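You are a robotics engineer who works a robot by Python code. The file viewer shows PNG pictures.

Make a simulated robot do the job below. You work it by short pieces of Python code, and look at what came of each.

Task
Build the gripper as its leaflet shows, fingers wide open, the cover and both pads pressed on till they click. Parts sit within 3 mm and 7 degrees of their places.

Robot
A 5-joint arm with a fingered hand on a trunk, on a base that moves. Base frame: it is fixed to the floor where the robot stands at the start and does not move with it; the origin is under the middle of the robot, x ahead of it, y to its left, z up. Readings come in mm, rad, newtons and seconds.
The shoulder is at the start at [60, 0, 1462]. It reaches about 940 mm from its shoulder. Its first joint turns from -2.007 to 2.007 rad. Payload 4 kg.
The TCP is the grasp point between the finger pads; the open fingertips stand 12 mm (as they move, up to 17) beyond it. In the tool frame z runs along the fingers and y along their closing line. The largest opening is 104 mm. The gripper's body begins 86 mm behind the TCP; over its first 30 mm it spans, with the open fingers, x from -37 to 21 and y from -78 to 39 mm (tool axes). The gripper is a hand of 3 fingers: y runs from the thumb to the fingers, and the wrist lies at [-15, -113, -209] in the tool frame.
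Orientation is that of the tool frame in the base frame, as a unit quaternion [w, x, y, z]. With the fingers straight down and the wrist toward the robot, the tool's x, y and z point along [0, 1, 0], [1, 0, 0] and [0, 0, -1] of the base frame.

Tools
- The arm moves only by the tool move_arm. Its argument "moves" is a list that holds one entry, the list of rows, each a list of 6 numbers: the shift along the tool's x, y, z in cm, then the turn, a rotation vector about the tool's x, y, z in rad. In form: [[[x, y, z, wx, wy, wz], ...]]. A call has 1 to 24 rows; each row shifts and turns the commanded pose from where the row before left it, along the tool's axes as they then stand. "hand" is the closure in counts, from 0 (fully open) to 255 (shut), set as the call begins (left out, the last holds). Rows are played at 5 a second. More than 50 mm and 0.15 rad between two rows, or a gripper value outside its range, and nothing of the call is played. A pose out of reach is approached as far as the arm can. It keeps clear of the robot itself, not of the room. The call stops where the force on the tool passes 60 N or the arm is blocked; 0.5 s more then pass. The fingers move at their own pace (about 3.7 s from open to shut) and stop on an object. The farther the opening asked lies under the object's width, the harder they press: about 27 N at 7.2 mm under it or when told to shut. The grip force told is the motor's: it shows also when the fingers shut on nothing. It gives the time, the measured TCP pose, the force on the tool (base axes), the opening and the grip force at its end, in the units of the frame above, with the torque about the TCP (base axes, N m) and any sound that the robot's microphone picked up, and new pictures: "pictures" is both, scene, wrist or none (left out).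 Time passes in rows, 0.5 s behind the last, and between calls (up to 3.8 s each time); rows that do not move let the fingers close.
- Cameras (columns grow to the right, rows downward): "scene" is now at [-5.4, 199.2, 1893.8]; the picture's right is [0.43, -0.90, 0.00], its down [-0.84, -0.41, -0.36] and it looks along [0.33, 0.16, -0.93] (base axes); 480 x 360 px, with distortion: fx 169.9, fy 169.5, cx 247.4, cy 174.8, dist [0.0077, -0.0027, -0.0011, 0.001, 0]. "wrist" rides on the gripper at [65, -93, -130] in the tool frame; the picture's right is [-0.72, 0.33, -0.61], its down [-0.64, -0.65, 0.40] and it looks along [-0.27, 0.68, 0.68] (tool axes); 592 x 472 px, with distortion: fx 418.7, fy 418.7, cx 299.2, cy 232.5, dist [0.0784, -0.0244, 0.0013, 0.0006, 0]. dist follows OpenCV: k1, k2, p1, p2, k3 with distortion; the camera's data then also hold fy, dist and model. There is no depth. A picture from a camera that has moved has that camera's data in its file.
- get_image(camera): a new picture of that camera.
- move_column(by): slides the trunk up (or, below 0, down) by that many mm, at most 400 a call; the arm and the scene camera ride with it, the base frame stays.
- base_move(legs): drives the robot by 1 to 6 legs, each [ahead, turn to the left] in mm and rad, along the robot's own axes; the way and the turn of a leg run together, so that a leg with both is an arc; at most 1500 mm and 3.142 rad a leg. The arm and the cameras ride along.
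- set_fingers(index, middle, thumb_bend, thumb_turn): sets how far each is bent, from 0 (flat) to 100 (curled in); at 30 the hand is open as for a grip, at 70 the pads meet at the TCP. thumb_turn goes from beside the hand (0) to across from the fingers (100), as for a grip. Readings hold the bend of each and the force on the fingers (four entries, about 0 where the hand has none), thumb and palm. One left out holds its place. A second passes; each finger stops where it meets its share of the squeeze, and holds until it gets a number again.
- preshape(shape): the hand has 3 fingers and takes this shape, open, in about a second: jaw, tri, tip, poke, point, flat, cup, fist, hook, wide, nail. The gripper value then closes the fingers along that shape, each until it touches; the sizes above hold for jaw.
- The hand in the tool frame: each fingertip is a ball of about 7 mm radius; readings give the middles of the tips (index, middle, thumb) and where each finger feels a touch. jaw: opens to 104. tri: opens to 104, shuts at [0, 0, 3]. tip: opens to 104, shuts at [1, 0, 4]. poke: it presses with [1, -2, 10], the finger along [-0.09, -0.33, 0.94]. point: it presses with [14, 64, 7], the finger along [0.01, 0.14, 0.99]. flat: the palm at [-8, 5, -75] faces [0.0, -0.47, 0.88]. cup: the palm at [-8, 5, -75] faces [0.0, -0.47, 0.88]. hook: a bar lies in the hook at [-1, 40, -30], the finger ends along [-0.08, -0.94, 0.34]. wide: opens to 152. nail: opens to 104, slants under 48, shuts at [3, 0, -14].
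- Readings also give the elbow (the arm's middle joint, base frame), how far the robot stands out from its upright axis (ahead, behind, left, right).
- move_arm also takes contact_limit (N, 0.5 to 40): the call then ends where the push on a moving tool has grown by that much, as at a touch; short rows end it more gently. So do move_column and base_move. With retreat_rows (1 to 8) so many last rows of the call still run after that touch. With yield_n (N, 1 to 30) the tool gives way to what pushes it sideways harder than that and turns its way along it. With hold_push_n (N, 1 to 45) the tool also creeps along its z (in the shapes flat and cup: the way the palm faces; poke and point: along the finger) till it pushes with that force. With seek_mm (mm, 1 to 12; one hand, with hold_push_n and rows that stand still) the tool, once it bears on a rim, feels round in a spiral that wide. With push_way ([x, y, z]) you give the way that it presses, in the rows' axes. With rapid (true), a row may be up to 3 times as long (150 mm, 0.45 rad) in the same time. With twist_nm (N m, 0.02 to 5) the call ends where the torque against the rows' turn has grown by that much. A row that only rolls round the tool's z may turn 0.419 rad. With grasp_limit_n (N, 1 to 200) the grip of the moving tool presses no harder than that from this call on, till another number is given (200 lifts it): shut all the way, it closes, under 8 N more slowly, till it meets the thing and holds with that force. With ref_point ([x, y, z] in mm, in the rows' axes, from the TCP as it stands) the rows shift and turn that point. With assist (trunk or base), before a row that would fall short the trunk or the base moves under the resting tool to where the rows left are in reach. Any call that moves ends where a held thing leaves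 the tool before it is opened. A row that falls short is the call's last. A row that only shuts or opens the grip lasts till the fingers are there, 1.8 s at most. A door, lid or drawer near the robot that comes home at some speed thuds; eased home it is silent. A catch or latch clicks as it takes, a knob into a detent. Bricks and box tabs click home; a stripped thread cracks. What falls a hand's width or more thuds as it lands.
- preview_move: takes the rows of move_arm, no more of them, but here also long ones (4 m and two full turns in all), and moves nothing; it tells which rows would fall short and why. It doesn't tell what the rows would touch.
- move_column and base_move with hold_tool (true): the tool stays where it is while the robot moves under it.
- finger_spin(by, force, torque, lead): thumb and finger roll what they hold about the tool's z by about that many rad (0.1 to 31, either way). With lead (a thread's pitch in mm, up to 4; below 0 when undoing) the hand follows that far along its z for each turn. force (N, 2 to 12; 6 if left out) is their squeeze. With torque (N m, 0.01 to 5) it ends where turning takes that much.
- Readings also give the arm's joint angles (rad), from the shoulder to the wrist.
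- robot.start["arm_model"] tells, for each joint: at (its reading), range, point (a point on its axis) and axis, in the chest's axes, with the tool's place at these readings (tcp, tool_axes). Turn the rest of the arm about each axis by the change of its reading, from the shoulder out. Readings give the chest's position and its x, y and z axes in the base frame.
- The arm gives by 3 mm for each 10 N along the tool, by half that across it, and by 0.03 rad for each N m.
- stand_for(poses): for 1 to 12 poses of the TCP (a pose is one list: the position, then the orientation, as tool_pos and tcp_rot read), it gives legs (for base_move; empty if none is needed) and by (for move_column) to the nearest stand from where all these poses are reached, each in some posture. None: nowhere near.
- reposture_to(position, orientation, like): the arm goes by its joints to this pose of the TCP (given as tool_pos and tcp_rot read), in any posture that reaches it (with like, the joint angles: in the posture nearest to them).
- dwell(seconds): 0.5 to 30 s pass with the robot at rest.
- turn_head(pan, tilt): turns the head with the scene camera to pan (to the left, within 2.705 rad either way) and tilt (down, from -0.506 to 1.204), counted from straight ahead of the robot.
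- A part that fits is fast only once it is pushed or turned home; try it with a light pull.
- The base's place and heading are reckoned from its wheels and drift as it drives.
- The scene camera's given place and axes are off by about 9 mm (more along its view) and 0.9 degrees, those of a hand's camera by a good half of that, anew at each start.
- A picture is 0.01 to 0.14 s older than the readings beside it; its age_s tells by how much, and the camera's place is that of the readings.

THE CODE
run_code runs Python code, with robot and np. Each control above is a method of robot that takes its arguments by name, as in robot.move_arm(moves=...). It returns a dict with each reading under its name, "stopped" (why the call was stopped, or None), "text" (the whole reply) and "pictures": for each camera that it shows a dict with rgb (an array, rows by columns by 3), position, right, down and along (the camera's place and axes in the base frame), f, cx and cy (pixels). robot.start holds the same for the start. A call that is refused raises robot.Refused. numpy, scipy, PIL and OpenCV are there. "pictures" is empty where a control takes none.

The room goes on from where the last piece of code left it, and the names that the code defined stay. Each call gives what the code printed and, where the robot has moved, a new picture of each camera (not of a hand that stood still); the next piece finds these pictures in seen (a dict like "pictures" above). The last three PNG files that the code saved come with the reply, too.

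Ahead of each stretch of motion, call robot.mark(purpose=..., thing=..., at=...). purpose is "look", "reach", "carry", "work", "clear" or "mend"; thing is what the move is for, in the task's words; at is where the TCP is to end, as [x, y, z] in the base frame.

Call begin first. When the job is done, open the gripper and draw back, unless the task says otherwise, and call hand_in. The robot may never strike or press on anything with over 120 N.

Request:
begin()

```text
The code runs in /workdir/runs/start0.
t: 0.0
tool_pos: [309.7, -139.7, 1021.1]
tcp_rot: [0.201, 0.858, 0.453, 0.132]
ft_force: [-0.1, 0.5, -1.1]
wrist_torque: [-0.02, 0.0, 0.0]
grip_width: 103.7
grasp_force: 0.1
shape: jaw
bend: [30.0, 30.0, 30.0, 97.0]
finger forces: [0.0, 0.0, 0.0, 0.0, 0.0, 0.1]
fingertips: [[5.8, 57.8, 3.6], [-11.3, 59.4, 3.8], [-0.1, -58.8, 2.0]]
joint angles: [0.567, 1.621, 0.0, 2.398, 0.0, -2.011, 0.049]
elbow: [345.1, -180.7, 1403.3]
trunk travel left (down, up): [-975.0, 15.0]
robot x, y, heading: [1.0, -1.7, -0.002]
stands out: [429.0, 286.0, 326.0, 326.0]
chest position: [-1.7, -0.8, 1462.4]
chest axes: [[1.0, 0.0, 0.0], [0.0, 1.0, 0.0], [0.0, 0.0, 1.0]]
head pan, tilt: [0.45, 1.201]
at 0 s; pictures: scene, wrist
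```

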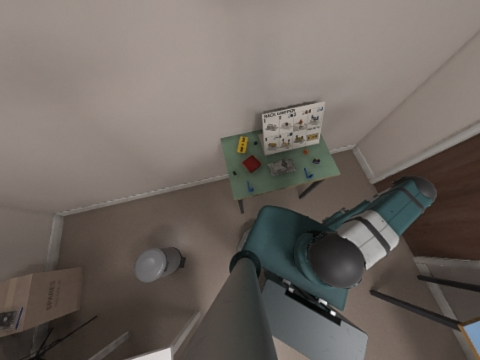

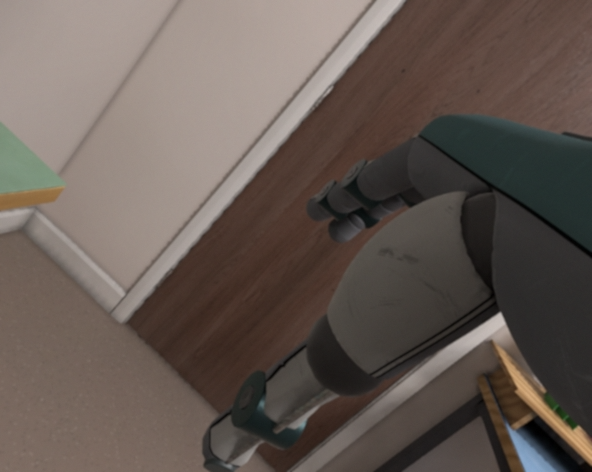

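```python
import numpy as np, cv2, json
from PIL import Image
s=robot.start
for k,v in s.items():
    if k not in('pictures','text'): print(k,v)
for c,p in s['pictures'].items():
    print(c,{k:(v if k!='rgb' else v.shape) for k,v in p.items()})
im=s['pictures']['scene']['rgb']
Image.fromarray(im[90:220,205:355]).resize((1200,1040),Image.LANCZOS).save('a.png')
print([m for m in dir(robot) if not m.startswith('_')])
import time
```

```text
stopped None
t 0.0
tool_pos [309.7, -139.7, 1021.1]
tcp_rot [0.201, 0.858, 0.453, 0.132]
ft_force [-0.1, 0.5, -1.1]
wrist_torque [-0.02, 0.0, 0.0]
grip_width 103.7
grasp_force 0.1
shape jaw
bend [30.0, 30.0, 30.0, 97.0]
finger forces [0.0, 0.0, 0.0, 0.0, 0.0, 0.1]
fingertips [[5.8, 57.8, 3.6], [-11.3, 59.4, 3.8], [-0.1, -58.8, 2.0]]
joint angles [0.567, 1.621, 0.0, 2.398, 0.0, -2.011, 0.049]
elbow [345.1, -180.7, 1403.3]
trunk travel left (down, up) [-975.0, 15.0]
robot x, y, heading [1.0, -1.7, -0.002]
stands out [429.0, 286.0, 326.0, 326.0]
chest position [-1.7, -0.8, 1462.4]
chest axes [[1.0, 0.0, 0.0], [0.0, 1.0, 0.0], [0.0, 0.0, 1.0]]
head pan, tilt [0.45, 1.201]
arm_model {'at': [0.56723, 1.62193, 0.0, 2.39896, 0.0, -2.0101, 0.04922], 'range': [[-1.95477, 1.95477], [-0.31416, 2.70526], [0.0, 0.0], [0.03491, 2.56563], [0.0, 0.0], [-2.00713, 2.00713], [-3.00197, 3.00197]], 'point': [[60.0, 0.0, -99.9], [60.0, 0.0, 0.1], [145.7, -54.7, -5.1], [344.2, -181.1, -54.6], [290.6, -146.9, -155.8], [133.9, -47.1, -309.6], [187.3, -81.2, -339.4]], 'axis': [[0.0, 0.0, -1.0], [0.5373, 0.8434, 0.0], [0.0, 0.0, 0.0], [0.5373, 0.8434, 0.0], [0.0, 0.0, 0.0], [0.5373, 0.8434, 0.0], [0.763, -0.4861, -0.426]], 'slides': [False, False, False, False, False, False, False], 'tcp': [310.2, -139.5, -441.0], 'tool_axes': [[0.5543, 0.8311, 0.0445], [0.7247,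 -0.5083, 0.4653], [0.4093, -0.2257, -0.884]]}
scene {'position': array([  -5.4,  199.2, 1893.8]), 'right': array([ 0.4345, -0.9007,  0.    ]), 'down': array([-0.8395, -0.405 , -0.3623]), 'along': array([ 0.3263,  0.1574, -0.932 ]), 'f': 169.9, 'cx': 247.4, 'cy': 174.8, 'fy': 169.5, 'dist': array([ 0.0077, -0.0027, -0.0011,  0.001 ,  0.    ]), 'model': 'radial', 'age_s': 0.028, 'rgb': (360, 480, 3)}
wrist {'position': array([ 225.1,   -7.4, 1095.8]), 'right': array([-0.4143, -0.6254,  0.6613]), 'down': array([-0.6617, -0.292 , -0.6906]), 'along': array([ 0.625 , -0.7237, -0.2928]), 'f': 418.7, 'cx': 299.2, 'cy': 232.5, 'fy': 418.7, 'dist': array([ 0.0784, -0.0244,  0.0013,  0.0006,  0.    ]), 'model': 'radial', 'age_s': 0.043, 'rgb': (472, 592, 3)}
['Refused', 'start']
at 0 s; pictures: a.png
```

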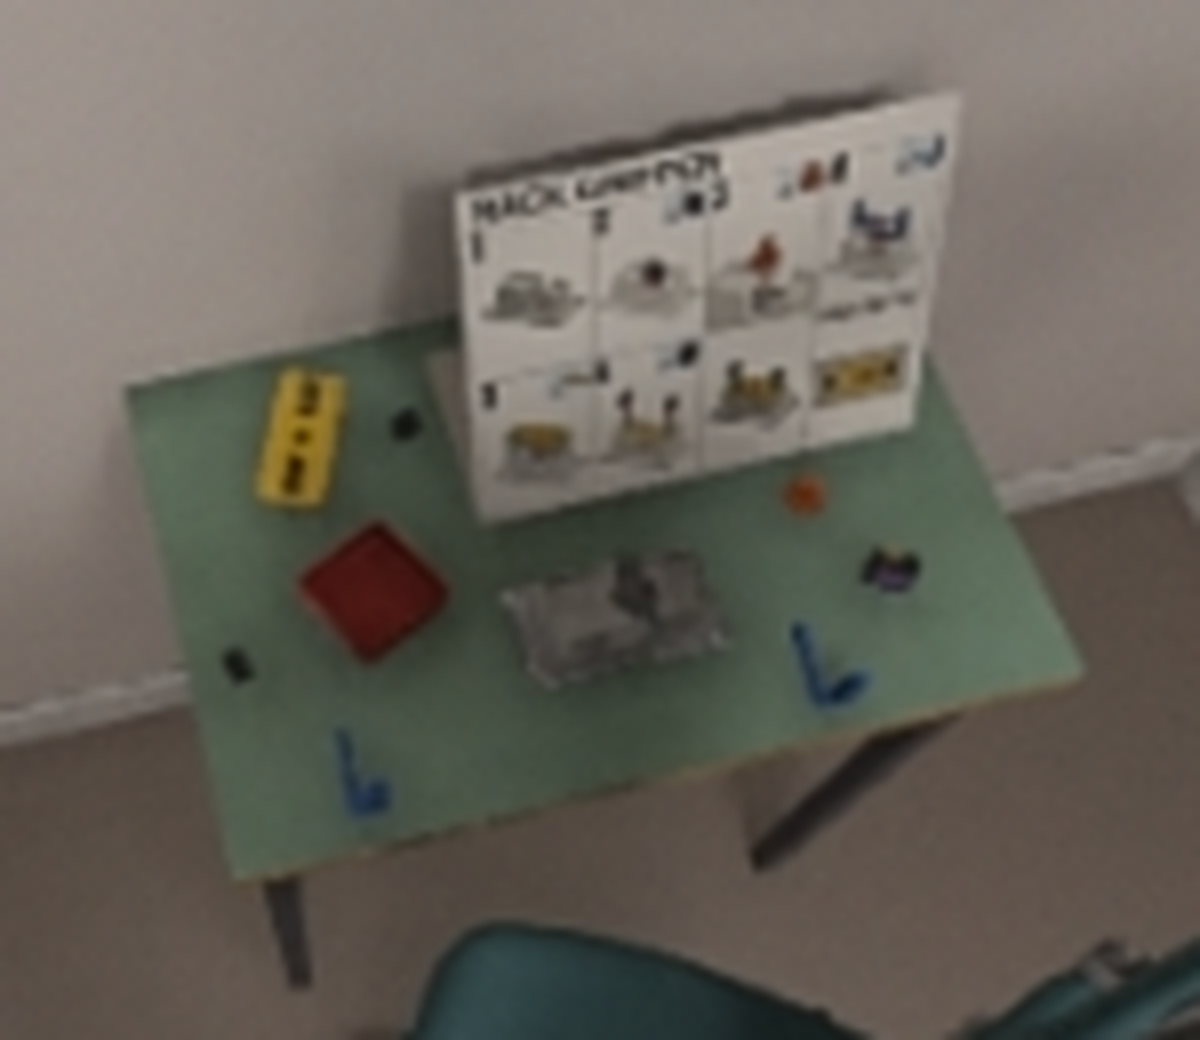

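```python
lib = r'''
import numpy as np, cv2, pickle, os
from PIL import Image, ImageDraw
from scipy.spatial.transform import Rotation as Rot
from scipy.optimize import least_squares
np.set_printoptions(precision=3,suppress=True,linewidth=160)
def q2R(q): return Rot.from_quat([q[1],q[2],q[3],q[0]]).as_matrix()
def R2q(R):
    q=Rot.from_matrix(R).as_quat(); return [float(q[3]),float(q[0]),float(q[1]),float(q[2])]
def rv(v): return Rot.from_rotvec(v).as_matrix()
def Rz(a): return rv([0,0,a])
def camK(p): return np.array([[p['f'],0,p['cx']],[0,p.get('fy',p['f']),p['cy']],[0,0,1.]])
def camR(p):
    M=np.array([p['right'],p['down'],p['along']]).T
    u,_,vt=np.linalg.svd(M); return u@vt
def ray(p,uv):
    n=cv2.undistortPoints(np.array(uv,float).reshape(-1,1,2),camK(p),np.array(p['dist'],float)).reshape(-1,2)
    d=np.c_[n,np.ones(len(n))]@camR(p).T
    return d/np.linalg.norm(d,axis=1,keepdims=True)
def onz(p,uv,z):
    d=ray(p,uv); o=np.array(p['position']); return o+d*((z-o[2])/d[:,2])[:,None]
def proj(p,X):
    X=np.array(X,float).reshape(-1,3); c=(X-p['position'])@camR(p)
    x=c[:,0]/c[:,2]; y=c[:,1]/c[:,2]; k1,k2,p1,p2,k3=p['dist']; r2=x*x+y*y
    f=1+k1*r2+k2*r2*r2+k3*r2**3
    xd=x*f+2*p1*x*y+p2*(r2+2*x*x); yd=y*f+p1*(r2+2*y*y)+2*p2*x*y
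    return np.c_[p['f']*xd+p['cx'],p.get('fy',p['f'])*yd+p['cy']]
def tri(obs):
    A=np.zeros((3,3));b=np.zeros(3)
    for p,uv in obs:
        d=ray(p,uv)[0];M=np.eye(3)-np.outer(d,d);A+=M;b+=M@p['position']
    X=np.linalg.solve(A,b); return X,[np.round(proj(p,X)[0]-uv,1) for p,uv in obs]
def crop(p,x0,y0,x1,y1,k,name,grid=0,pts=None,gain=1.0,lines=None):
    im=p['rgb'] if isinstance(p,dict) else p
    a=np.clip(im[y0:y1,x0:x1].astype(float)/255,0,1)**(1/gain)*255
    I=Image.fromarray(a.astype(np.uint8)).resize((a.shape[1]*k,a.shape[0]*k),Image.BICUBIC)
    d=ImageDraw.Draw(I)
    T=lambda u,v:((u-x0+.5)*k,(v-y0+.5)*k)
    if grid:
        for u in range((x0//grid+1)*grid,x1,grid):
            X=T(u,0)[0]; d.line([X,0,X,8],fill='yellow'); d.text((X+2,8),str(u),fill='yellow')
            for v in range((y0//grid+1)*grid,y1,grid):
                X,Y=T(u,v); d.line([X-2,Y,X+2,Y],fill='cyan'); d.line([X,Y-2,X,Y+2],fill='cyan')
        for v in range((y0//grid+1)*grid,y1,grid):
            Y=T(0,v)[1]; d.line([0,Y,8,Y],fill='yellow'); d.text((10,Y-5),str(v),fill='yellow')
    if pts is not None:
        for u,v in pts:
            X,Y=T(u,v); d.ellipse([X-2,Y-2,X+2,Y+2],outline='red')
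    if lines is not None:
        for L in lines: d.line([T(*q) for q in L],fill='lime')
    I.save(name)
'''
open('lib.py','w').write(lib); exec(lib)
AM=robot.start['arm_model']
P0=robot.start['pictures']['scene']; W0=robot.start['pictures']['wrist']
print('feet',onz(P0,[(242.3,213),(299.7,198)],0))
for z in (650,700,750,800,850):
    print(z,onz(P0,[(234,199.5),(340,173),(220.2,138.3)],z).tolist(), onz(W0,[(64,185)],z))
print(tri([(P0,(340,173)),(W0,(64,185))]))
print('wall',onz(P0,[(62,215),(228,178),(354,149),(375,183)],0))
crop(P0,0,0,480,360,3,'a.png',grid=40,gain=1.4)
```

```text
feet [[ 226.2    373.29     0.   ]
 [ 660.157 -138.104    0.   ]]
650 [[208.82988185770907, 413.1942187803487, 650.0], [759.4596226131634, -239.61443825196596, 650.0], [631.4821365699919, 765.2094317287156, 650.0]] [[ 937.761 -274.303  650.   ]]
700 [[200.21797150806646, 404.59178194241866, 700.0], [728.7127331368343, -221.97436596333569, 700.0], [605.8798638344239, 742.4561984223674, 700.0]] [[ 857.831 -244.368  700.   ]]
750 [[191.6060611584239, 395.9893451044886, 750.0], [697.9658436605052, -204.33429367470552, 750.0], [580.2775910988557, 719.7029651160194, 750.0]] [[ 777.9   -214.432  750.   ]]
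800 [[182.9941508087813, 387.3869082665585, 800.0], [667.218954184176, -186.69422138607524, 800.0], [554.6753183632876, 696.9497318096712, 800.0]] [[ 697.97  -184.497  800.   ]]
850 [[174.3822404591387, 378.7844714286284, 850.0], [636.4720647078469, -169.05414909744502, 850.0], [529.0730456277195, 674.196498503323, 850.0]] [[ 618.039 -154.562  850.   ]]
(array([ 648.734, -170.962,  830.991]), [array([-0.7, -0.4]), array([4.9, 1.6])])
wall [[-650.38  2137.868    0.   ]
 [ 520.687  708.761    0.   ]
 [1558.4   -542.75     0.   ]
 [1210.747 -867.619    0.   ]]
at 0 s; pictures: a.png
```

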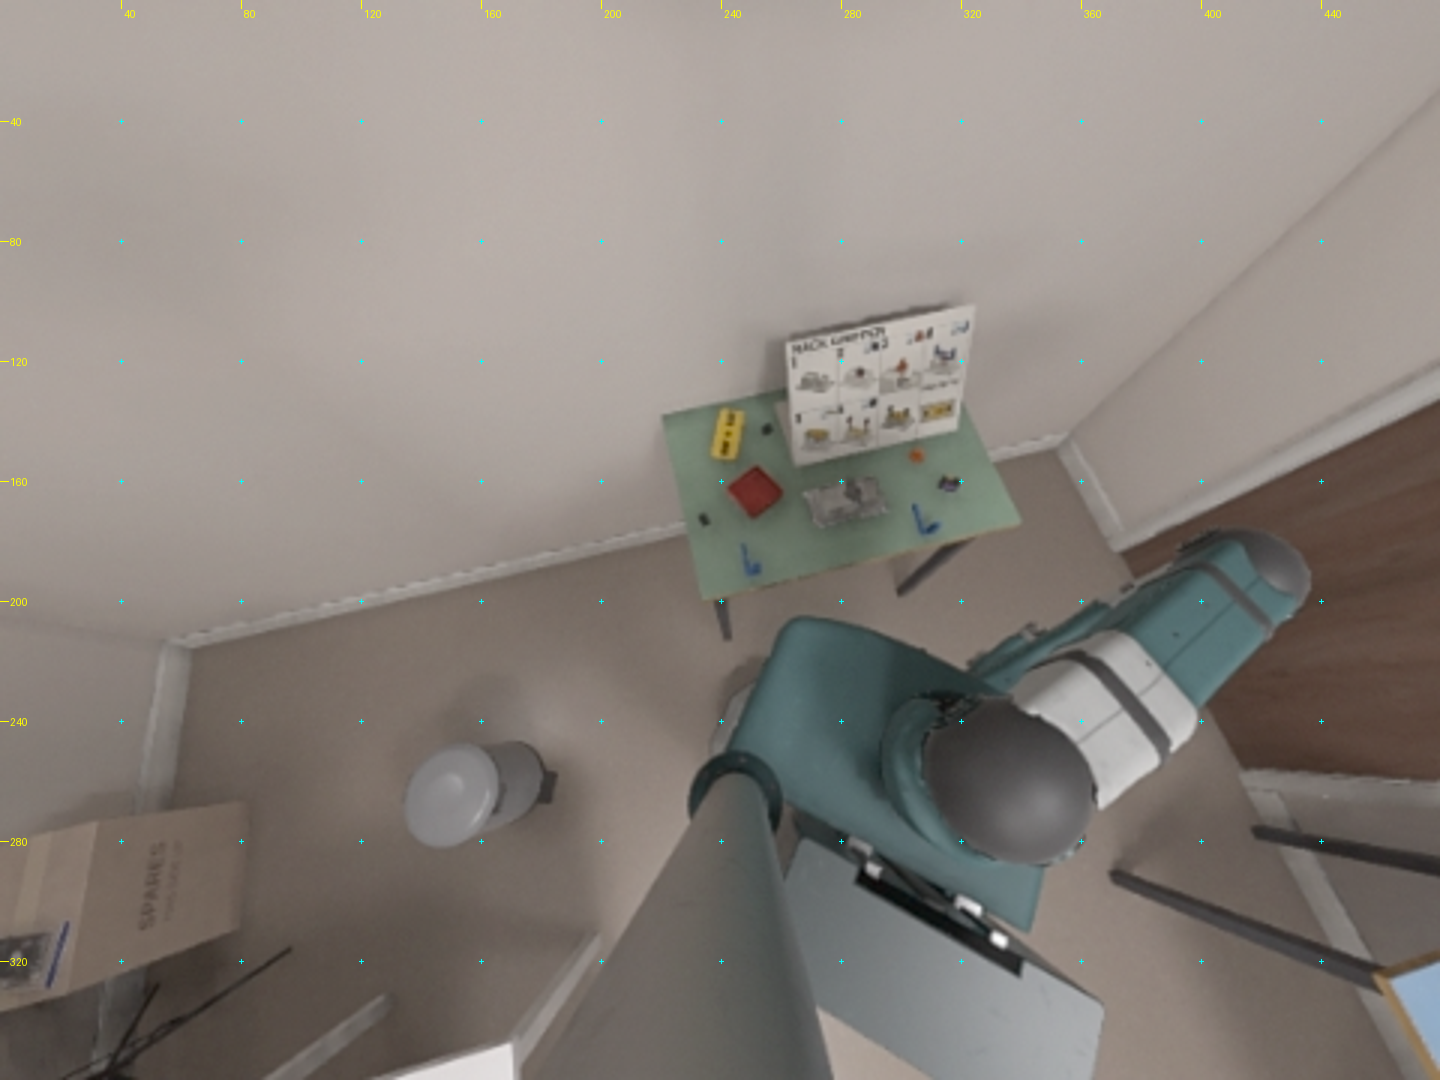

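```python
lib2=r'''
JI=[0,1,3,5,6]
def fk(q,chest=np.zeros(3),CR=np.eye(3),full=False):
    q7=np.zeros(7)
    if len(q)==5: q7[JI]=q
    else: q7=np.array(q,float)
    R=np.eye(3);t=np.zeros(3);pts=[]
    for i in JI:
        a=np.array(AM['axis'][i]);a=a/np.linalg.norm(a);p=np.array(AM['point'][i])
        pts.append(chest+CR@(R@p+t))
        Ri=rv(a*(q7[i]-AM['at'][i])); t=t+R@(p-Ri@p); R=R@Ri
    u,_,vt=np.linalg.svd(np.array(AM['tool_axes']).T)
    P=chest+CR@(R@np.array(AM['tcp'])+t); RR=CR@R@(u@vt)
    return (P,RR,pts) if full else (P,RR)
LO=np.array([AM['range'][i][0] for i in JI]);HI=np.array([AM['range'][i][1] for i in JI])
def ik(P,R,q0,chest,CR,w=200):
    def f(q):
        p,r=fk(q,chest,CR); return np.r_[p-P,w*Rot.from_matrix(r@R.T).as_rotvec()]
    s=least_squares(f,np.clip(q0,LO+1e-4,HI-1e-4),bounds=(LO,HI)); return s.x,s.fun[:3],s.fun[3:]/w
def chest_of(r):
    h=r['robot x, y, heading'][2]
    return np.array(r['chest position']),Rz(h)
'''
open('lib2.py','w').write(lib2); exec(lib2)
s=robot.start
ch,CR=chest_of(s)
P,R,pts=fk(s['joint angles'],ch,CR,True);print(P,R2q(R),pts)
print('roll axis in tool',R.T@np.array(AM['axis'][6]),'wrist in tool',R.T@(pts[3]-P),R.T@(pts[4]-P))
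print('links',[np.linalg.norm(pts[i+1]-pts[i]) for i in range(4)])
f=lambda x,y:(205+x/8-.5,90+y/8-.5)
items=dict(cover=(300,438),pad1=(404,424),pad2=(238,665),red=(375,592),rackL=(360,790),rackR=(825,680),motor=(892,570),pin=(805,495),house=(620,620),leafBL=(483,522),leafBR=(912,427),tNL=(233,880),tNR=(1085,668),tFL=(125,390))
for k,v in items.items():
    X=onz(P0,[f(*v)],820)[0]; print(k,X,(Rz(-0.70)@X)[:2], np.arctan2(X[1],X[0]-60),np.hypot(X[1],X[0]-60))
for z in (950,1000,1050,1100):
    X=onz(P0,[f(455,190),f(960,92)],z); print(z,X@Rz(-.7).T)
```

```text
[ 309.004 -141.353 1021.793] [0.20260235858024955, 0.8583511162554848, 0.45233004600261556, 0.1326015648623915] [array([  58.3 ,   -0.92, 1362.5 ]), array([  58.3 ,   -0.92, 1462.5 ]), array([ 342.222, -182.55 , 1408.113]), array([ 132.566,  -48.438, 1152.643]), array([ 185.975,  -82.677, 1123.019])]
roll axis in tool [0.001 0.599 0.8  ] wrist in tool [ -15.089 -113.586 -209.179] [ -15.154  -71.422 -153.281]
links [np.float64(100.0), np.float64(341.40729341945814), np.float64(356.6610295504684), np.float64(70.01721216958008)]
cover [569.005 520.027 820.   ] [770.21   31.176] 0.7961087308063696 727.6777945997582
pad1 [623.542 440.913 820.   ] [760.956 -64.468] 0.6639144988245249 715.5308123201908
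pad2 [345.943 468.198 820.   ] [566.213 135.235] 1.0225231434982294 548.6096865349248
red [458.722 392.381 820.   ] [603.629   4.593] 0.7773833352259196 559.4125801052639
rackL [290.824 326.763 820.   ] [432.942  62.568] 0.9557906356320409 400.06777877589366
rackR [549.552  14.105 820.   ] [ 429.408 -343.243] 0.028804383200837034 489.75563879132017
motor [673.717  -5.377 820.   ] [ 511.823 -438.133] -0.008761144014492142 613.7404065817909
pin [711.882  87.113 820.   ] [ 600.597 -391.98 ] 0.13284543645737032 657.676865236087
house [526.286 190.735 820.   ] [ 525.4  -193.16] 0.38828503950732307 503.7878365039861
leafBL [562.361 335.311 820.   ] [ 646.131 -105.823] 0.5885590171976363 603.9870973012494
leafBR [821.048  22.352 820.   ] [ 642.372 -511.838] 0.029361064467889 761.376239638464
tNL [178.503 386.114 820.   ] [385.268 180.322] 1.2730113391779125 403.8898006805276
tNR [ 655.286 -180.398  820.   ] [ 384.974 -560.123] -0.2942478478169782 622.0196022420648
tFL [544.572 688.559 820.   ] [860.094 175.816] 0.957558728623409 841.9759998828679
950 [[ 899.421 -142.249  950.   ]
 [ 891.371 -607.787  950.   ]]
1000 [[ 858.352 -126.457 1000.   ]
 [ 850.728 -567.333 1000.   ]]
1050 [[ 817.283 -110.665 1050.   ]
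 [ 810.085 -526.878 1050.   ]]
1100 [[ 776.214  -94.874 1100.   ]
 [ 769.442 -486.423 1100.   ]]
at 0 s; pictures: none, as the robot has not moved
```

```python
lib3=r'''
RD=np.array([[0,1,0],[1,0,0],[0,0,-1.]])
CAM_T=np.array([65,-93,-130.])
def state(r):
    return np.array(r['tool_pos']),q2R(r['tcp_rot']),np.array(r['joint angles'])[JI]
def ik_pr(P,pitch,roll,ch,CR,q0=None):
    # pitch = sum of the three pitch joints (pi = roll axis straight down)
    def mk(x): return np.array([x[0],x[1],x[2],pitch-x[1]-x[2],roll])
    d=CR.T@(P-ch); x0=[-np.arctan2(d[1],d[0]-60),1.2,1.5]
    s=least_squares(lambda x:fk(mk(x),ch,CR)[0]-P,x0); q=mk(s.x)
    ok=np.linalg.norm(s.fun)<0.1 and (q>LO).all() and (q<HI).all()
    return q,ok
def rows_from(poses):
    out=[]
    for (p0,r0),(p1,r1) in zip(poses[:-1],poses[1:]):
        out.append([float(x) for x in np.r_[r0.T@(p1-p0)/10,Rot.from_matrix(r0.T@r1).as_rotvec()]])
    return out
def wcam(P,R):
    p=dict(W0); p['position']=P+R@CAM_T; M=R@CAM_R
    p['right'],p['down'],p['along']=M.T; return p
'''
open('lib3.py','w').write(lib3); exec(lib3)
P,R,q=state(s)
CAM_R=R.T@camR(W0); print(R.T@(W0['position']-P),CAM_R.T)
qd,ep,er=ik(np.array([500,0,1000.]),Rz(-0.034)@RD,[0,1.3,1.5,-.3,0],ch,CR);print(qd,ep,er,qd[1:4].sum())
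def Tb(x,y,z): return Rz(.7)@np.array([x,y,z])
leaf=np.array([Tb(646,-106,820),Tb(642,-512,820),Tb(790,-507,1075),Tb(797,-103,1075)])
tab=np.array([Tb(385,180,820),Tb(385,-560,820),Tb(860,-560,820),Tb(860,180,820)])
ITEM={k:onz(P0,[f(*v)],825)[0] for k,v in list(items.items())[:9]}
def simview(P,R):
    p=wcam(P,R); I=Image.fromarray(W0['rgb']); d=ImageDraw.Draw(I)
    for poly,c in((leaf,'white'),(tab,'lime')):
        for i in range(4):
            L=np.linspace(poly[i],poly[(i+1)%4],30); cc=(L-p['position'])@camR(p); L=L[cc[:,2]>0.6*np.linalg.norm(cc,axis=1)]
            if len(L)>1: d.line([tuple(x) for x in proj(p,L)],fill=c,width=2)
    for k,X in ITEM.items():
        cc=(X-p['position'])@camR(p)
        if cc[2]>0.6*np.linalg.norm(cc):
            u,v=proj(p,X)[0]; d.ellipse([u-5,v-5,u+5,v+5],fill='red'); d.text((u+6,v),k+' %d'%np.linalg.norm(cc),fill='yellow')
    return np.array(I)
V=[]
for PP,pit,ro in [((480,50,1200),2.5,0),((480,50,1000),2.5,0),((480,50,1200),2.5,-.6),((480,50,1000),2.5,-.6),((520,50,1200),2.3,-.8),((520,50,1000),2.3,-.8)]:
    qq,ok=ik_pr(np.array(PP,float),pit,ro,ch,CR); print(qq,ok); V.append(simview(*fk(qq,ch,CR)))
Image.fromarray(np.vstack([np.hstack(V[0::2]),np.hstack(V[1::2])])).save('a.png')
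```

```text
[  66.371  -93.856 -130.485] [[-0.72   0.325 -0.613]
 [-0.64  -0.652  0.406]
 [-0.268  0.685  0.678]]
[ 0.03   1.154  2.086 -0.744  0.001] [-0.002 -0.052  0.   ] [ 0.001 -0.     0.001] 2.495745799516339
[-0.087  0.485  2.417 -0.402  0.   ] True
[-0.087  1.153  2.132 -0.785  0.   ] True
[-0.14   0.482  2.411 -0.394 -0.6  ] True
[-0.14   1.148  2.129 -0.777 -0.6  ] True
[-0.144  0.576  2.398 -0.674 -0.8  ] True
[-0.144  1.234  2.07  -1.004 -0.8  ] True
at 0 s; pictures: a.png
```

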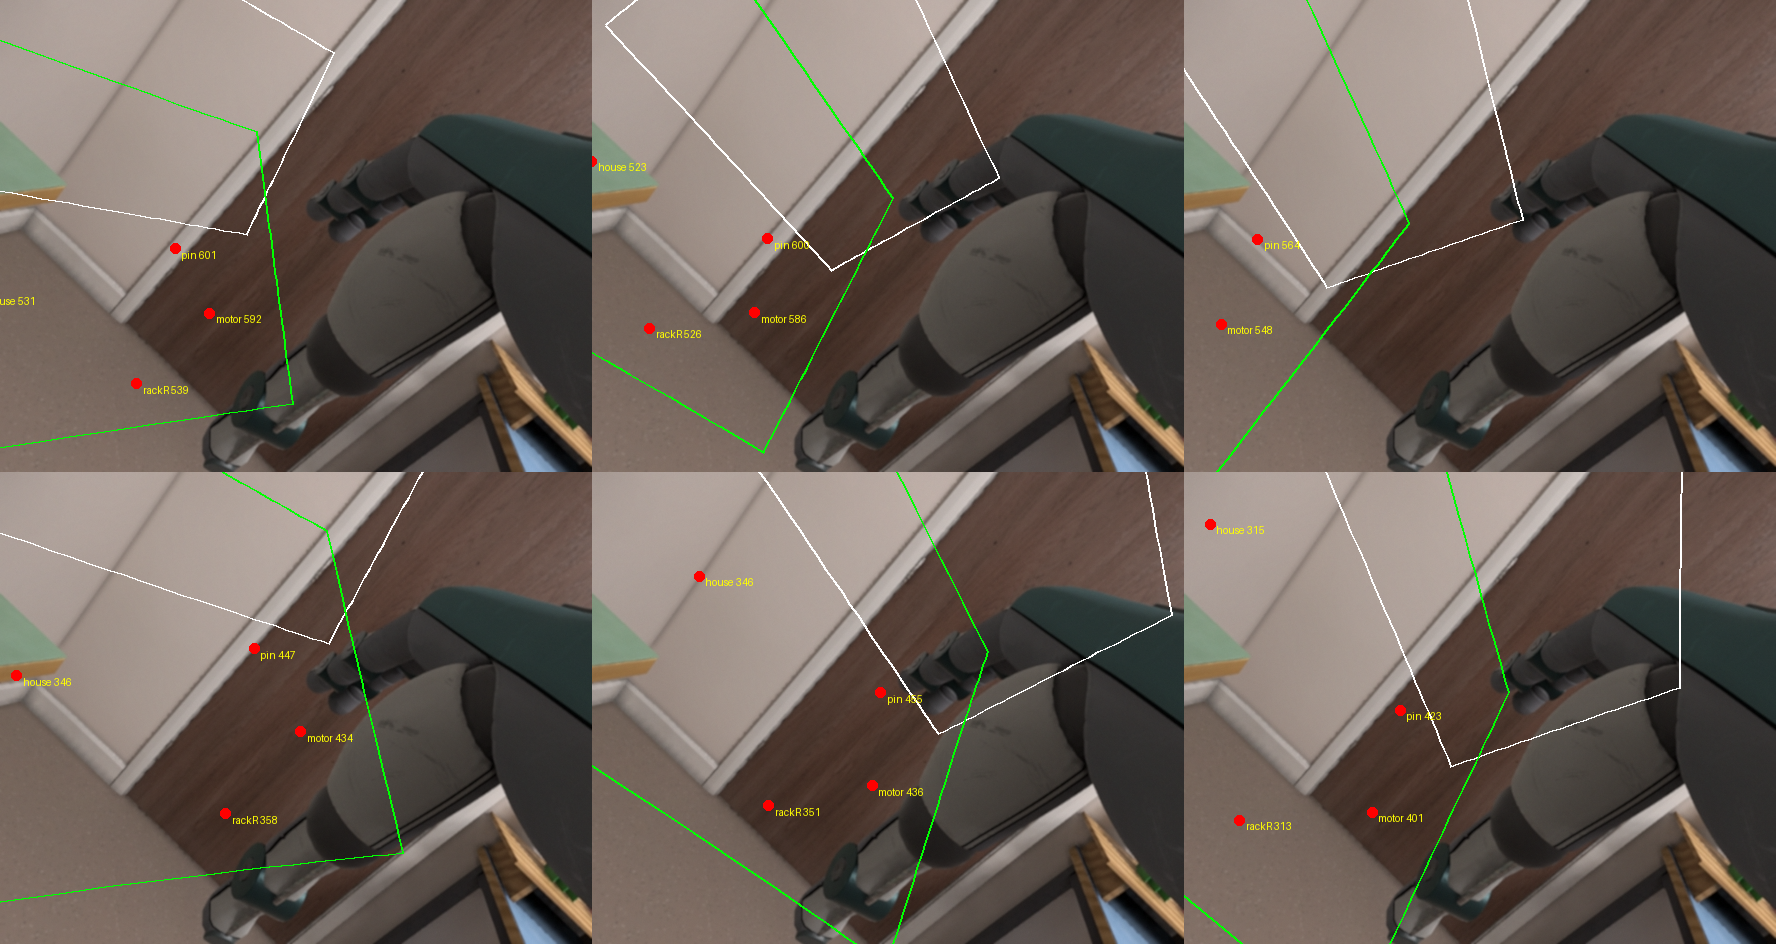

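```python
V=[]
for PP,pit,ro in [((430,310,1200),2.5,0),((430,310,1000),2.5,0),((450,330,1200),2.3,0),((450,330,1000),2.3,0),((480,330,1200),2.15,0),((480,330,1000),2.15,0)]:
    qq,ok=ik_pr(np.array(PP,float),pit,ro,ch,CR); print(qq,ok); V.append(simview(*fk(qq,ch,CR)))
Image.fromarray(np.vstack([np.hstack(V[0::2]),np.hstack(V[1::2])])).save('a.png')
```

```text
[-0.667  0.565  2.222 -0.286  0.   ] True
[-0.667  1.161  1.958 -0.619  0.   ] True
[-0.674  0.629  2.243 -0.572  0.   ] True
[-0.674  1.236  1.933 -0.869  0.   ] True
[-0.639  0.702  2.23  -0.782  0.   ] True
[-0.639  1.308  1.88  -1.039  0.   ] True
at 0 s; pictures: a.png
```

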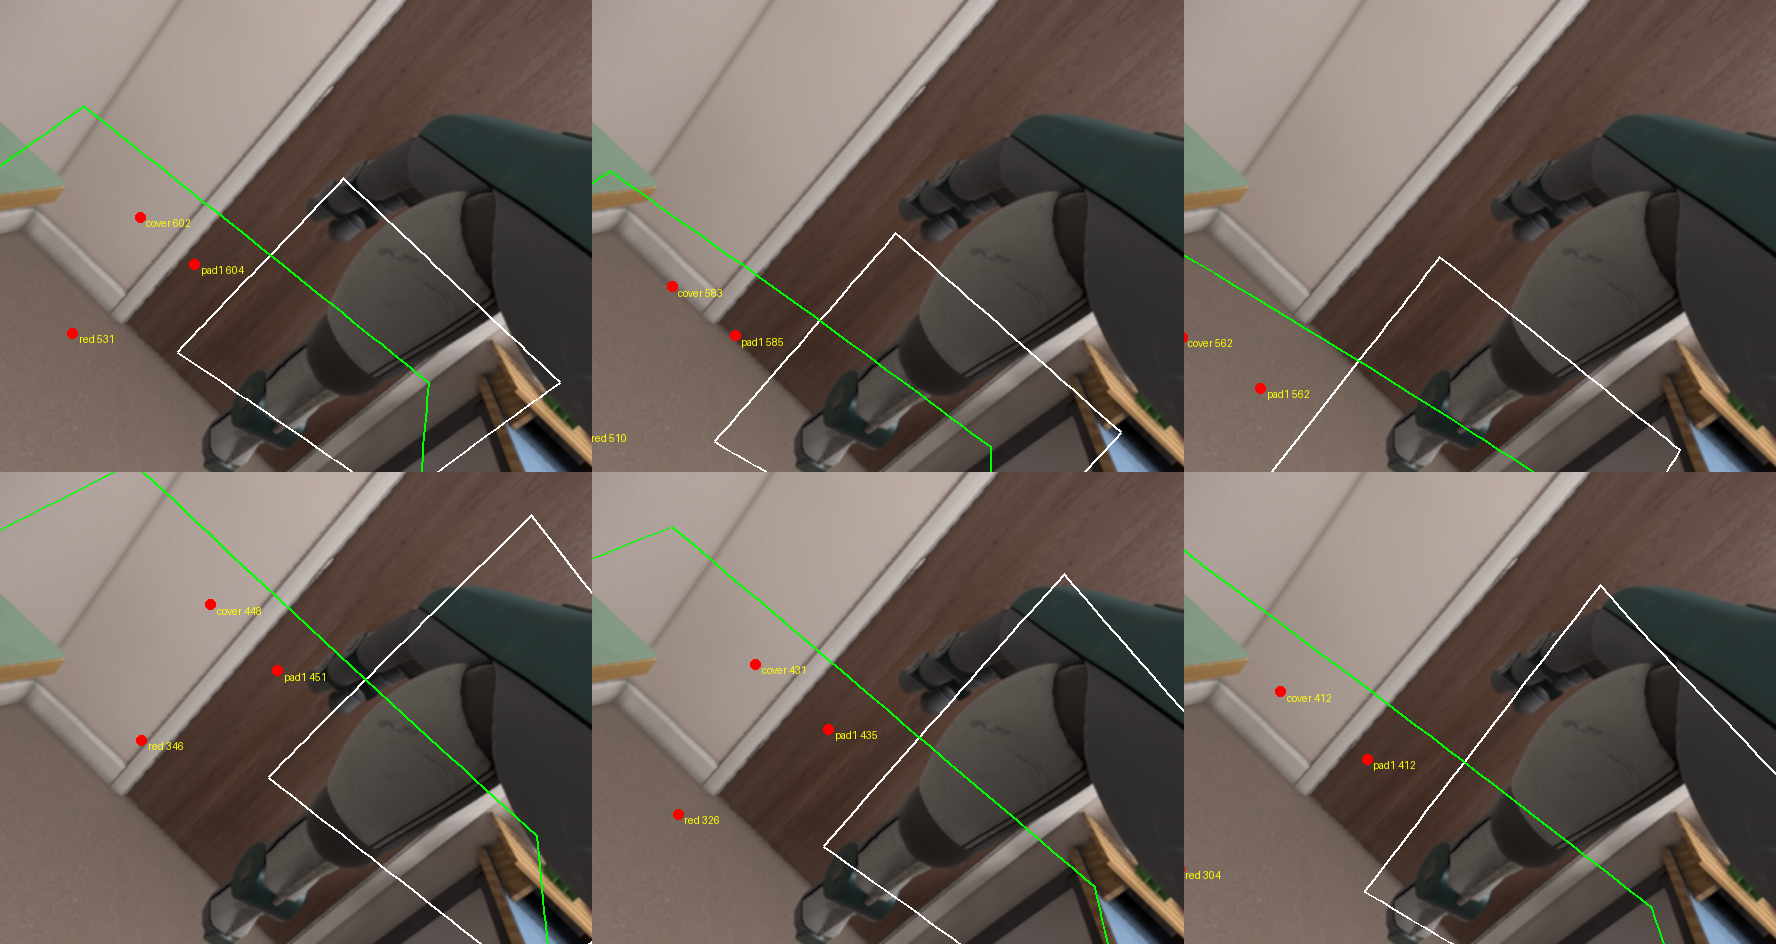

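```python
V=[]
for PP,pit,ro in [((560,90,1130),2.2,0),((540,90,1030),2.2,0),((580,80,1100),2.05,0),((560,80,1030),2.05,0),((560,100,1100),2.1,-.25),((520,90,1030),2.1,-.25)]:
    qq,ok=ik_pr(np.array(PP,float),pit,ro,ch,CR); print(qq,ok); V.append(simview(*fk(qq,ch,CR)))
Image.fromarray(np.vstack([np.hstack(V[0::2]),np.hstack(V[1::2])])).save('a.png')
```

```text
[-0.152  0.881  2.212 -0.894  0.   ] True
[-0.158  1.191  2.08  -1.071  0.   ] True
[-0.127  1.06   2.129 -1.138  0.   ] True
[-0.132  1.274  2.029 -1.253  0.   ] True
[-0.189  1.022  2.173 -1.094 -0.25 ] True
[-0.184  1.247  2.132 -1.279 -0.25 ] True
at 0 s; pictures: a.png
```

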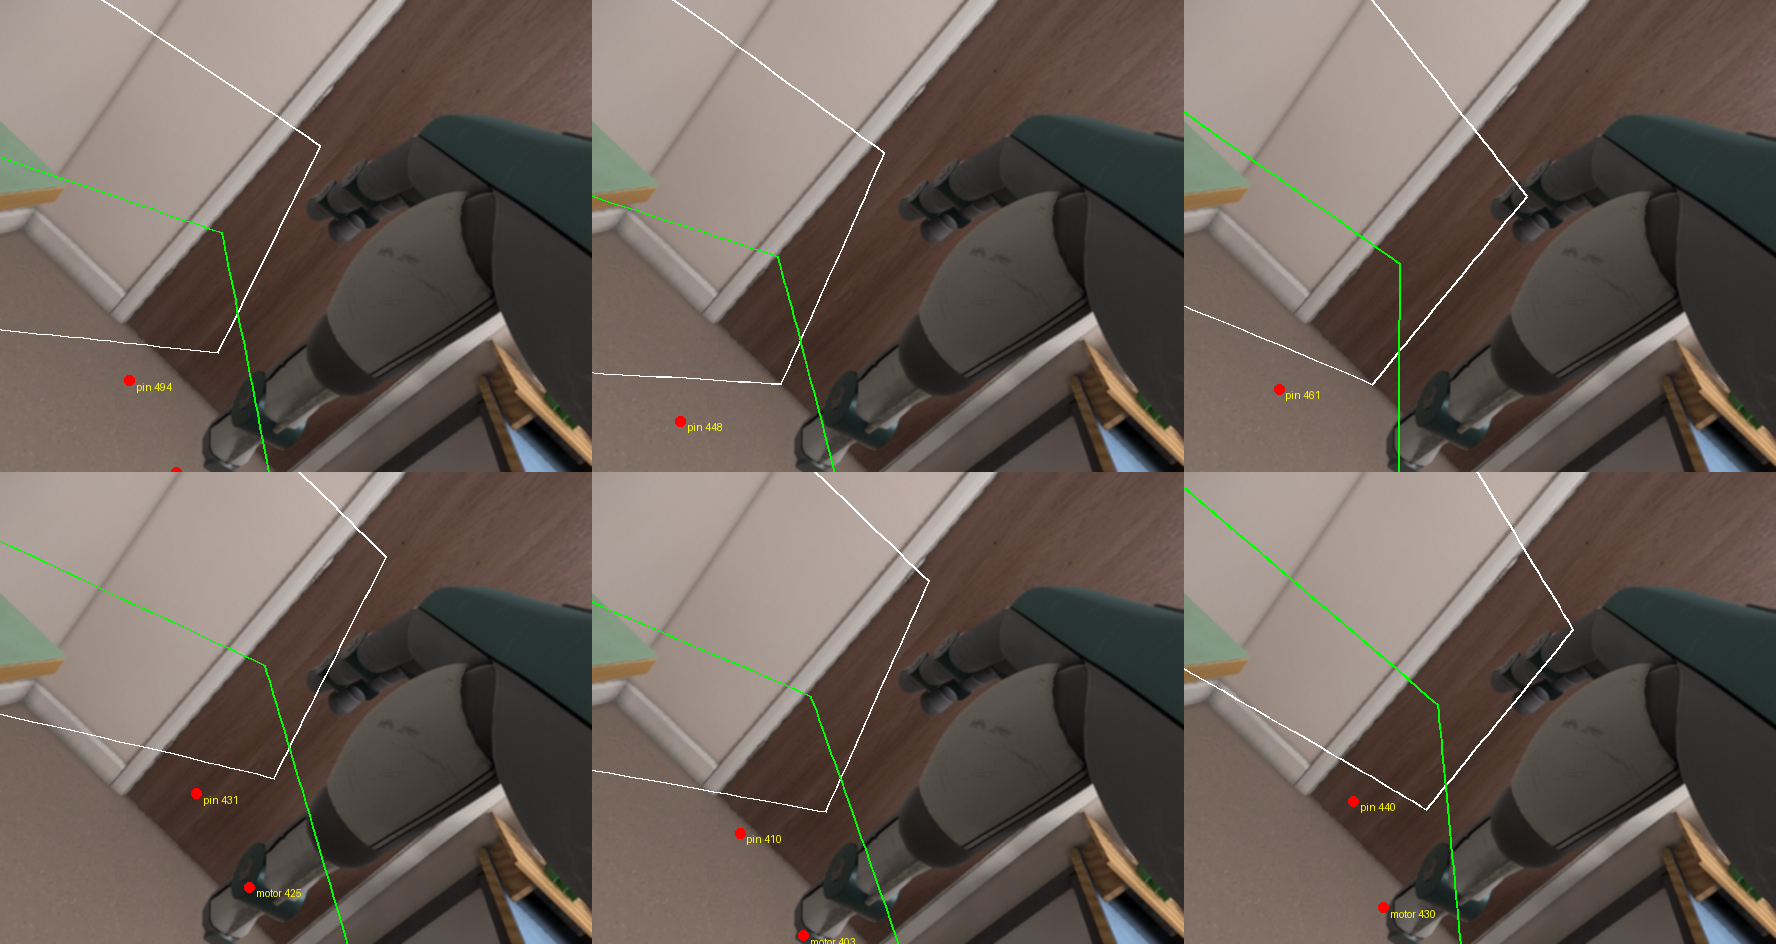

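```python
mask=np.zeros((472,592),np.uint8)
cv2.fillPoly(mask,[np.array([(592,135),(445,112),(415,135),(350,165),(305,200),(330,240),(355,250),(330,300),(305,345),(240,385),(203,435),(205,472),(240,472),(305,440),(335,398),(375,388),(498,315),(540,400),(592,445)])],1)
mask=cv2.dilate(mask,np.ones((9,9),np.uint8))
def vis(p,X):
    cc=(X-p['position'])@camR(p); ok=cc[:,2]>0.6*np.linalg.norm(cc,axis=1); uv=proj(p,X)
    ok&=(uv[:,0]>3)&(uv[:,0]<588)&(uv[:,1]>3)&(uv[:,1]<468)
    i=np.where(ok)[0]; ok[i]=mask[uv[i,1].astype(int),uv[i,0].astype(int)]==0
    return ok,cc[:,2]
G=np.array([leaf[0]+a*(leaf[1]-leaf[0])+b*(leaf[3]-leaf[0]) for a in np.linspace(.03,.97,9) for b in np.linspace(.05,.85,5)])
rng=np.random.default_rng(0);res=[]
for i in range(40000):
    q1=rng.uniform(.3,1.6);q2=rng.uniform(1.6,2.5);pit=rng.uniform(1.9,2.9)
    qq=np.array([rng.uniform(-.7,0),q1,q2,pit-q1-q2,rng.uniform(-.8,.8)])
    P,R=fk(qq,ch,CR)
    if P[2]<950 or (Rz(-.7)@P)[0]>600: continue
    ok,dz=vis(wcam(P,R),G); res.append((ok.mean()-dz.mean()/1500,ok.mean(),dz.mean(),qq,P))
res.sort(key=lambda x:-x[0])
for r_ in res[:6]: print(r_)
V=[simview(*fk(r_[3],ch,CR)) for r_ in res[:6]]
Image.fromarray(np.vstack([np.hstack(V[0:3]),np.hstack(V[3:])])).save('a.png')
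```

```text
(np.float64(0.659109927342471), np.float64(0.9555555555555556), np.float64(444.6684423196269), array([-0.308,  1.33 ,  2.196, -1.598, -0.747]), array([ 489.575,  121.792, 1048.205]))
(np.float64(0.6480579372245545), np.float64(1.0), np.float64(527.9130941631684), array([-0.276,  1.404,  2.389, -1.86 , -0.749]), array([ 410.998,   84.933, 1059.785]))
(np.float64(0.6467687170476695), np.float64(1.0), np.float64(529.8469244284958), array([-0.274,  1.27 ,  2.459, -1.727, -0.62 ]), array([ 414.976,   89.897, 1078.852]))
(np.float64(0.6454598411384465), np.float64(1.0), np.float64(531.8102382923304), array([-0.36 ,  1.272,  2.48 , -1.816, -0.646]), array([ 407.331,  119.959, 1095.943]))
(np.float64(0.6453068936994285), np.float64(1.0), np.float64(532.0396594508572), array([-0.294,  1.312,  2.444, -1.781, -0.739]), array([ 412.332,   92.246, 1075.789]))
(np.float64(0.6381477943674045), np.float64(0.9777777777777777), np.float64(509.4449751155597), array([-0.345,  1.434,  2.299, -1.817, -0.7  ]), array([ 423.859,  117.596, 1042.524]))
at 0 s; pictures: a.png
```

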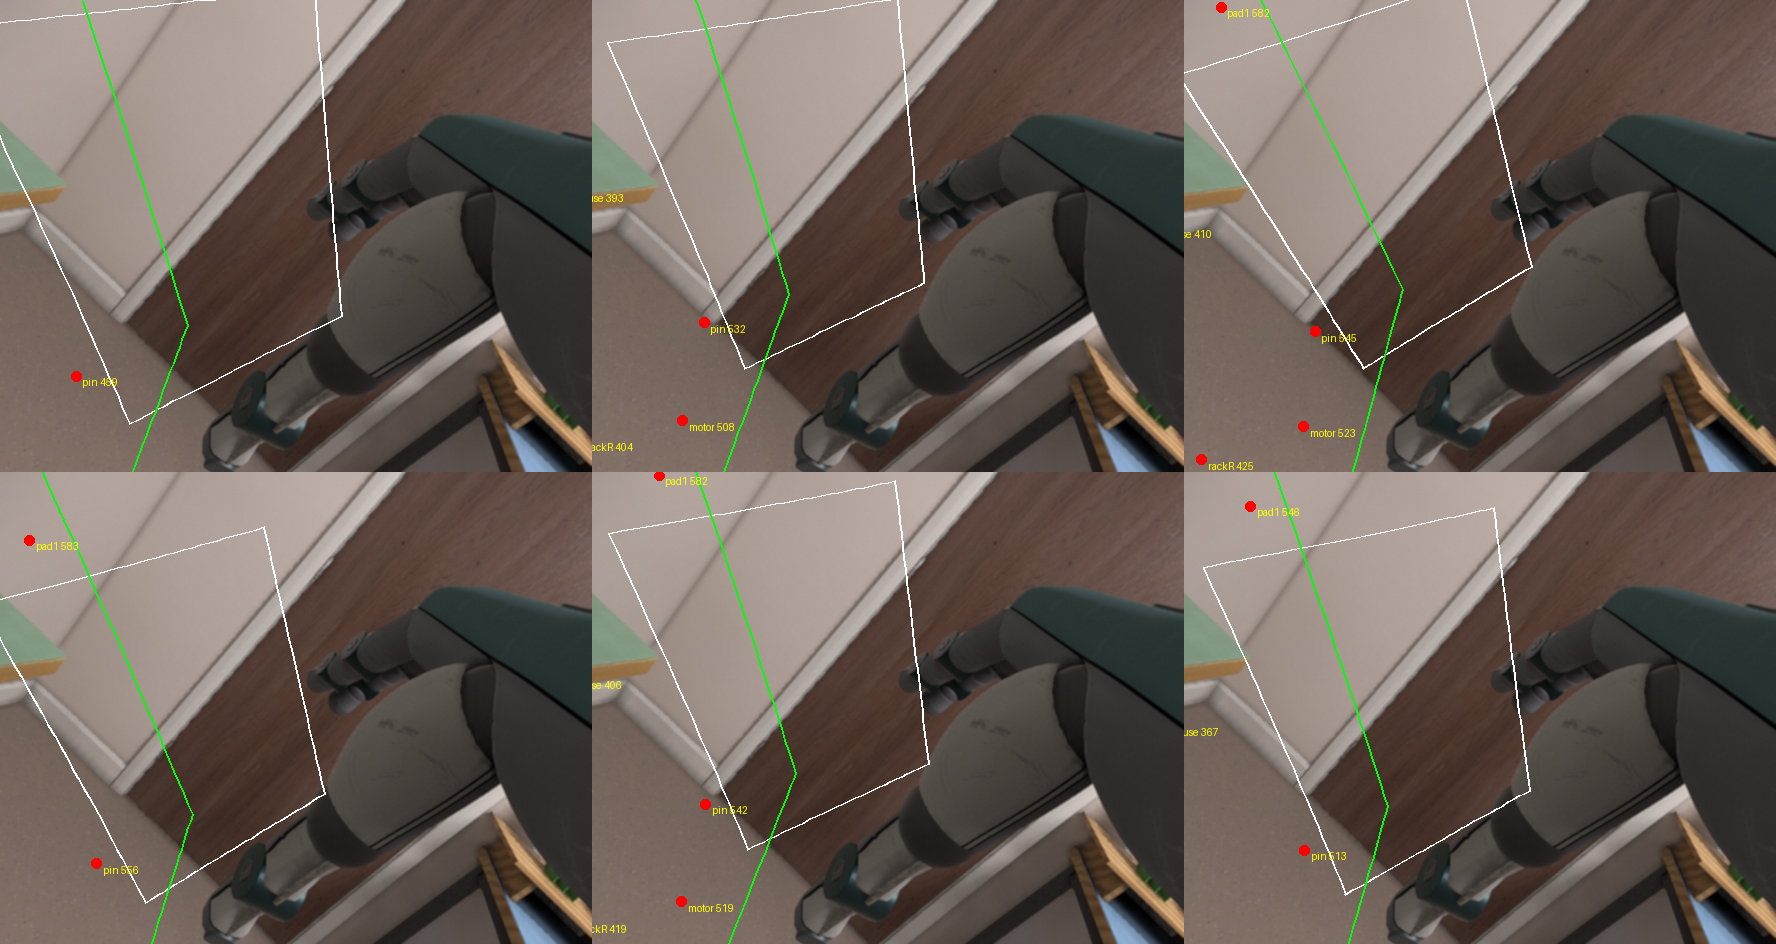

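```python
lib4=r'''
LOG=globals().get('LOG',[robot.start]); PICS=globals().get('PICS',[])
def rec(r,show=True):
    LOG.append(r)
    for c,p in r.get('pictures',{}).items():
        p=dict(p); p['cam']=c; p['r']={k:v for k,v in cur().items() if k!='pictures'}; PICS.append(p)
        if show: print('pic',len(PICS)-1,c)
    if show:
        print({k:r[k] for k in ('stopped','t','tool_pos','tcp_rot','ft_force','wrist_torque','grip_width','grasp_force','bend','finger forces','fingertips','joint angles','robot x, y, heading','chest position') if k in r})
        ex={k:v for k,v in r.items() if k not in robot.start}
        if ex: print('extra',ex)
    return r
def cur():
    for r in LOG[::-1]:
        if 'tool_pos' in r: return r
def snap(cam='wrist',n=8):
    ps=[robot.get_image(camera=cam)['pictures'][cam] for i in range(n)]
    p=dict(ps[-1]); p['rgb']=np.mean([x['rgb'] for x in ps],0).round().astype(np.uint8); p['cam']=cam
    p['r']={k:v for k,v in cur().items() if k!='pictures'}; PICS.append(p); print('snap',len(PICS)-1,cam); return p
def now():
    r=cur(); P,R,q=state(r); ch,CR=chest_of(r); return P,R,q,ch,CR
def qpath_rows(q1,step=35,astep=.12):
    P,R,q,ch,CR=now()
    for n in range(1,25):
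        poses=[fk(q+(q1-q)*t,ch,CR) for t in np.linspace(0,1,n+1)]
        rows=rows_from(poses); a=np.array(rows)
        if np.linalg.norm(a[:,:3],axis=1).max()*10<=step and np.linalg.norm(a[:,3:],axis=1).max()<=astep: break
    return rows,poses
'''
open('lib4.py','w').write(lib4); exec(lib4)
rows,poses=qpath_rows(np.array([-0.32,1.33,2.21,-1.61,-0.75]))
print(len(rows),poses[-1][0]); pv=robot.preview_move(moves=[rows]); print(pv)
robot.mark(purpose='look',thing='leaflet',at=poses[-1][0].round().tolist())
r=rec(robot.move_arm(moves=[rows])); print(r['text'])
p=snap(); crop(p,0,0,400,472,3,'a.png')
```

```text
12 [ 483.211  125.265 1049.147]
{'stopped': None, 'text': 'every row is in reach\nfingertips at the last pose, as now bent (base frame): [[516.0, 174.0, 1062.0], [525.0, 164.0, 1072.0], [452.0, 82.0, 1027.0]]', 'every row is in reach': '', 'fingertips at the last pose, as now bent (base frame)': [[516.0, 174.0, 1062.0], [525.0, 164.0, 1072.0], [452.0, 82.0, 1027.0]], 'pictures': {}}
{'stopped': None, 't': 2.9, 'tool_pos': [484.1, 127.6, 1048.5], 'tcp_rot': [0.389, 0.346, 0.853, 0.04], 'ft_force': [0.1, 0.2, -1.1], 'wrist_torque': [0.0, -0.01, -0.03], 'grip_width': 103.9, 'grasp_force': 0.1, 'bend': [30.0, 30.0, 30.0, 97.0], 'finger forces': [0.0, 0.1, 0.0, 0.0, 0.1, 0.0], 'fingertips': [[5.8, 57.8, 3.6], [-11.3, 59.4, 3.8], [-0.1, -58.8, 2.0]], 'joint angles': [-0.321, 1.328, 0.0, 2.213, 0.0, -1.613, -0.747], 'robot x, y, heading': [1.0, -1.7, -0.002], 'chest position': [-1.7, -0.5, 1462.4]}
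extra {"joints allow a turn about the tool's z of": [0.0, 0.0]}
t: 2.9
tool_pos: [484.1, 127.6, 1048.5]
tcp_rot: [0.389, 0.346, 0.853, 0.04]
ft_force: [0.1, 0.2, -1.1]
wrist_torque: [0.0, -0.01, -0.03]
grip_width: 103.9
grasp_force: 0.1
shape: jaw
bend: [30.0, 30.0, 30.0, 97.0]
finger forces: [0.0, 0.1, 0.0, 0.0, 0.1, 0.0]
fingertips: [[5.8, 57.8, 3.6], [-11.3, 59.4, 3.8], [-0.1, -58.8, 2.0]]
joint angles: [-0.321, 1.328, 0.0, 2.213, 0.0, -1.613, -0.747]
elbow: [382.0, 107.2, 1506.6]
joints allow a turn about the tool's z of: [0.0, 0.0]
trunk travel left (down, up): [-975.0, 15.0]
robot x, y, heading: [1.0, -1.7, -0.002]
stands out: [537.0, 286.0, 326.0, 326.0]
chest position: [-1.7, -0.5, 1462.4]
chest axes: [[1.0, 0.0, 0.0], [0.0, 1.0, -0.0002], [0.0, 0.0002, 1.0]]
head pan, tilt: [0.45, 1.201]
snap 0 wrist
at 3 s; pictures: scene, wrist, a.png
```

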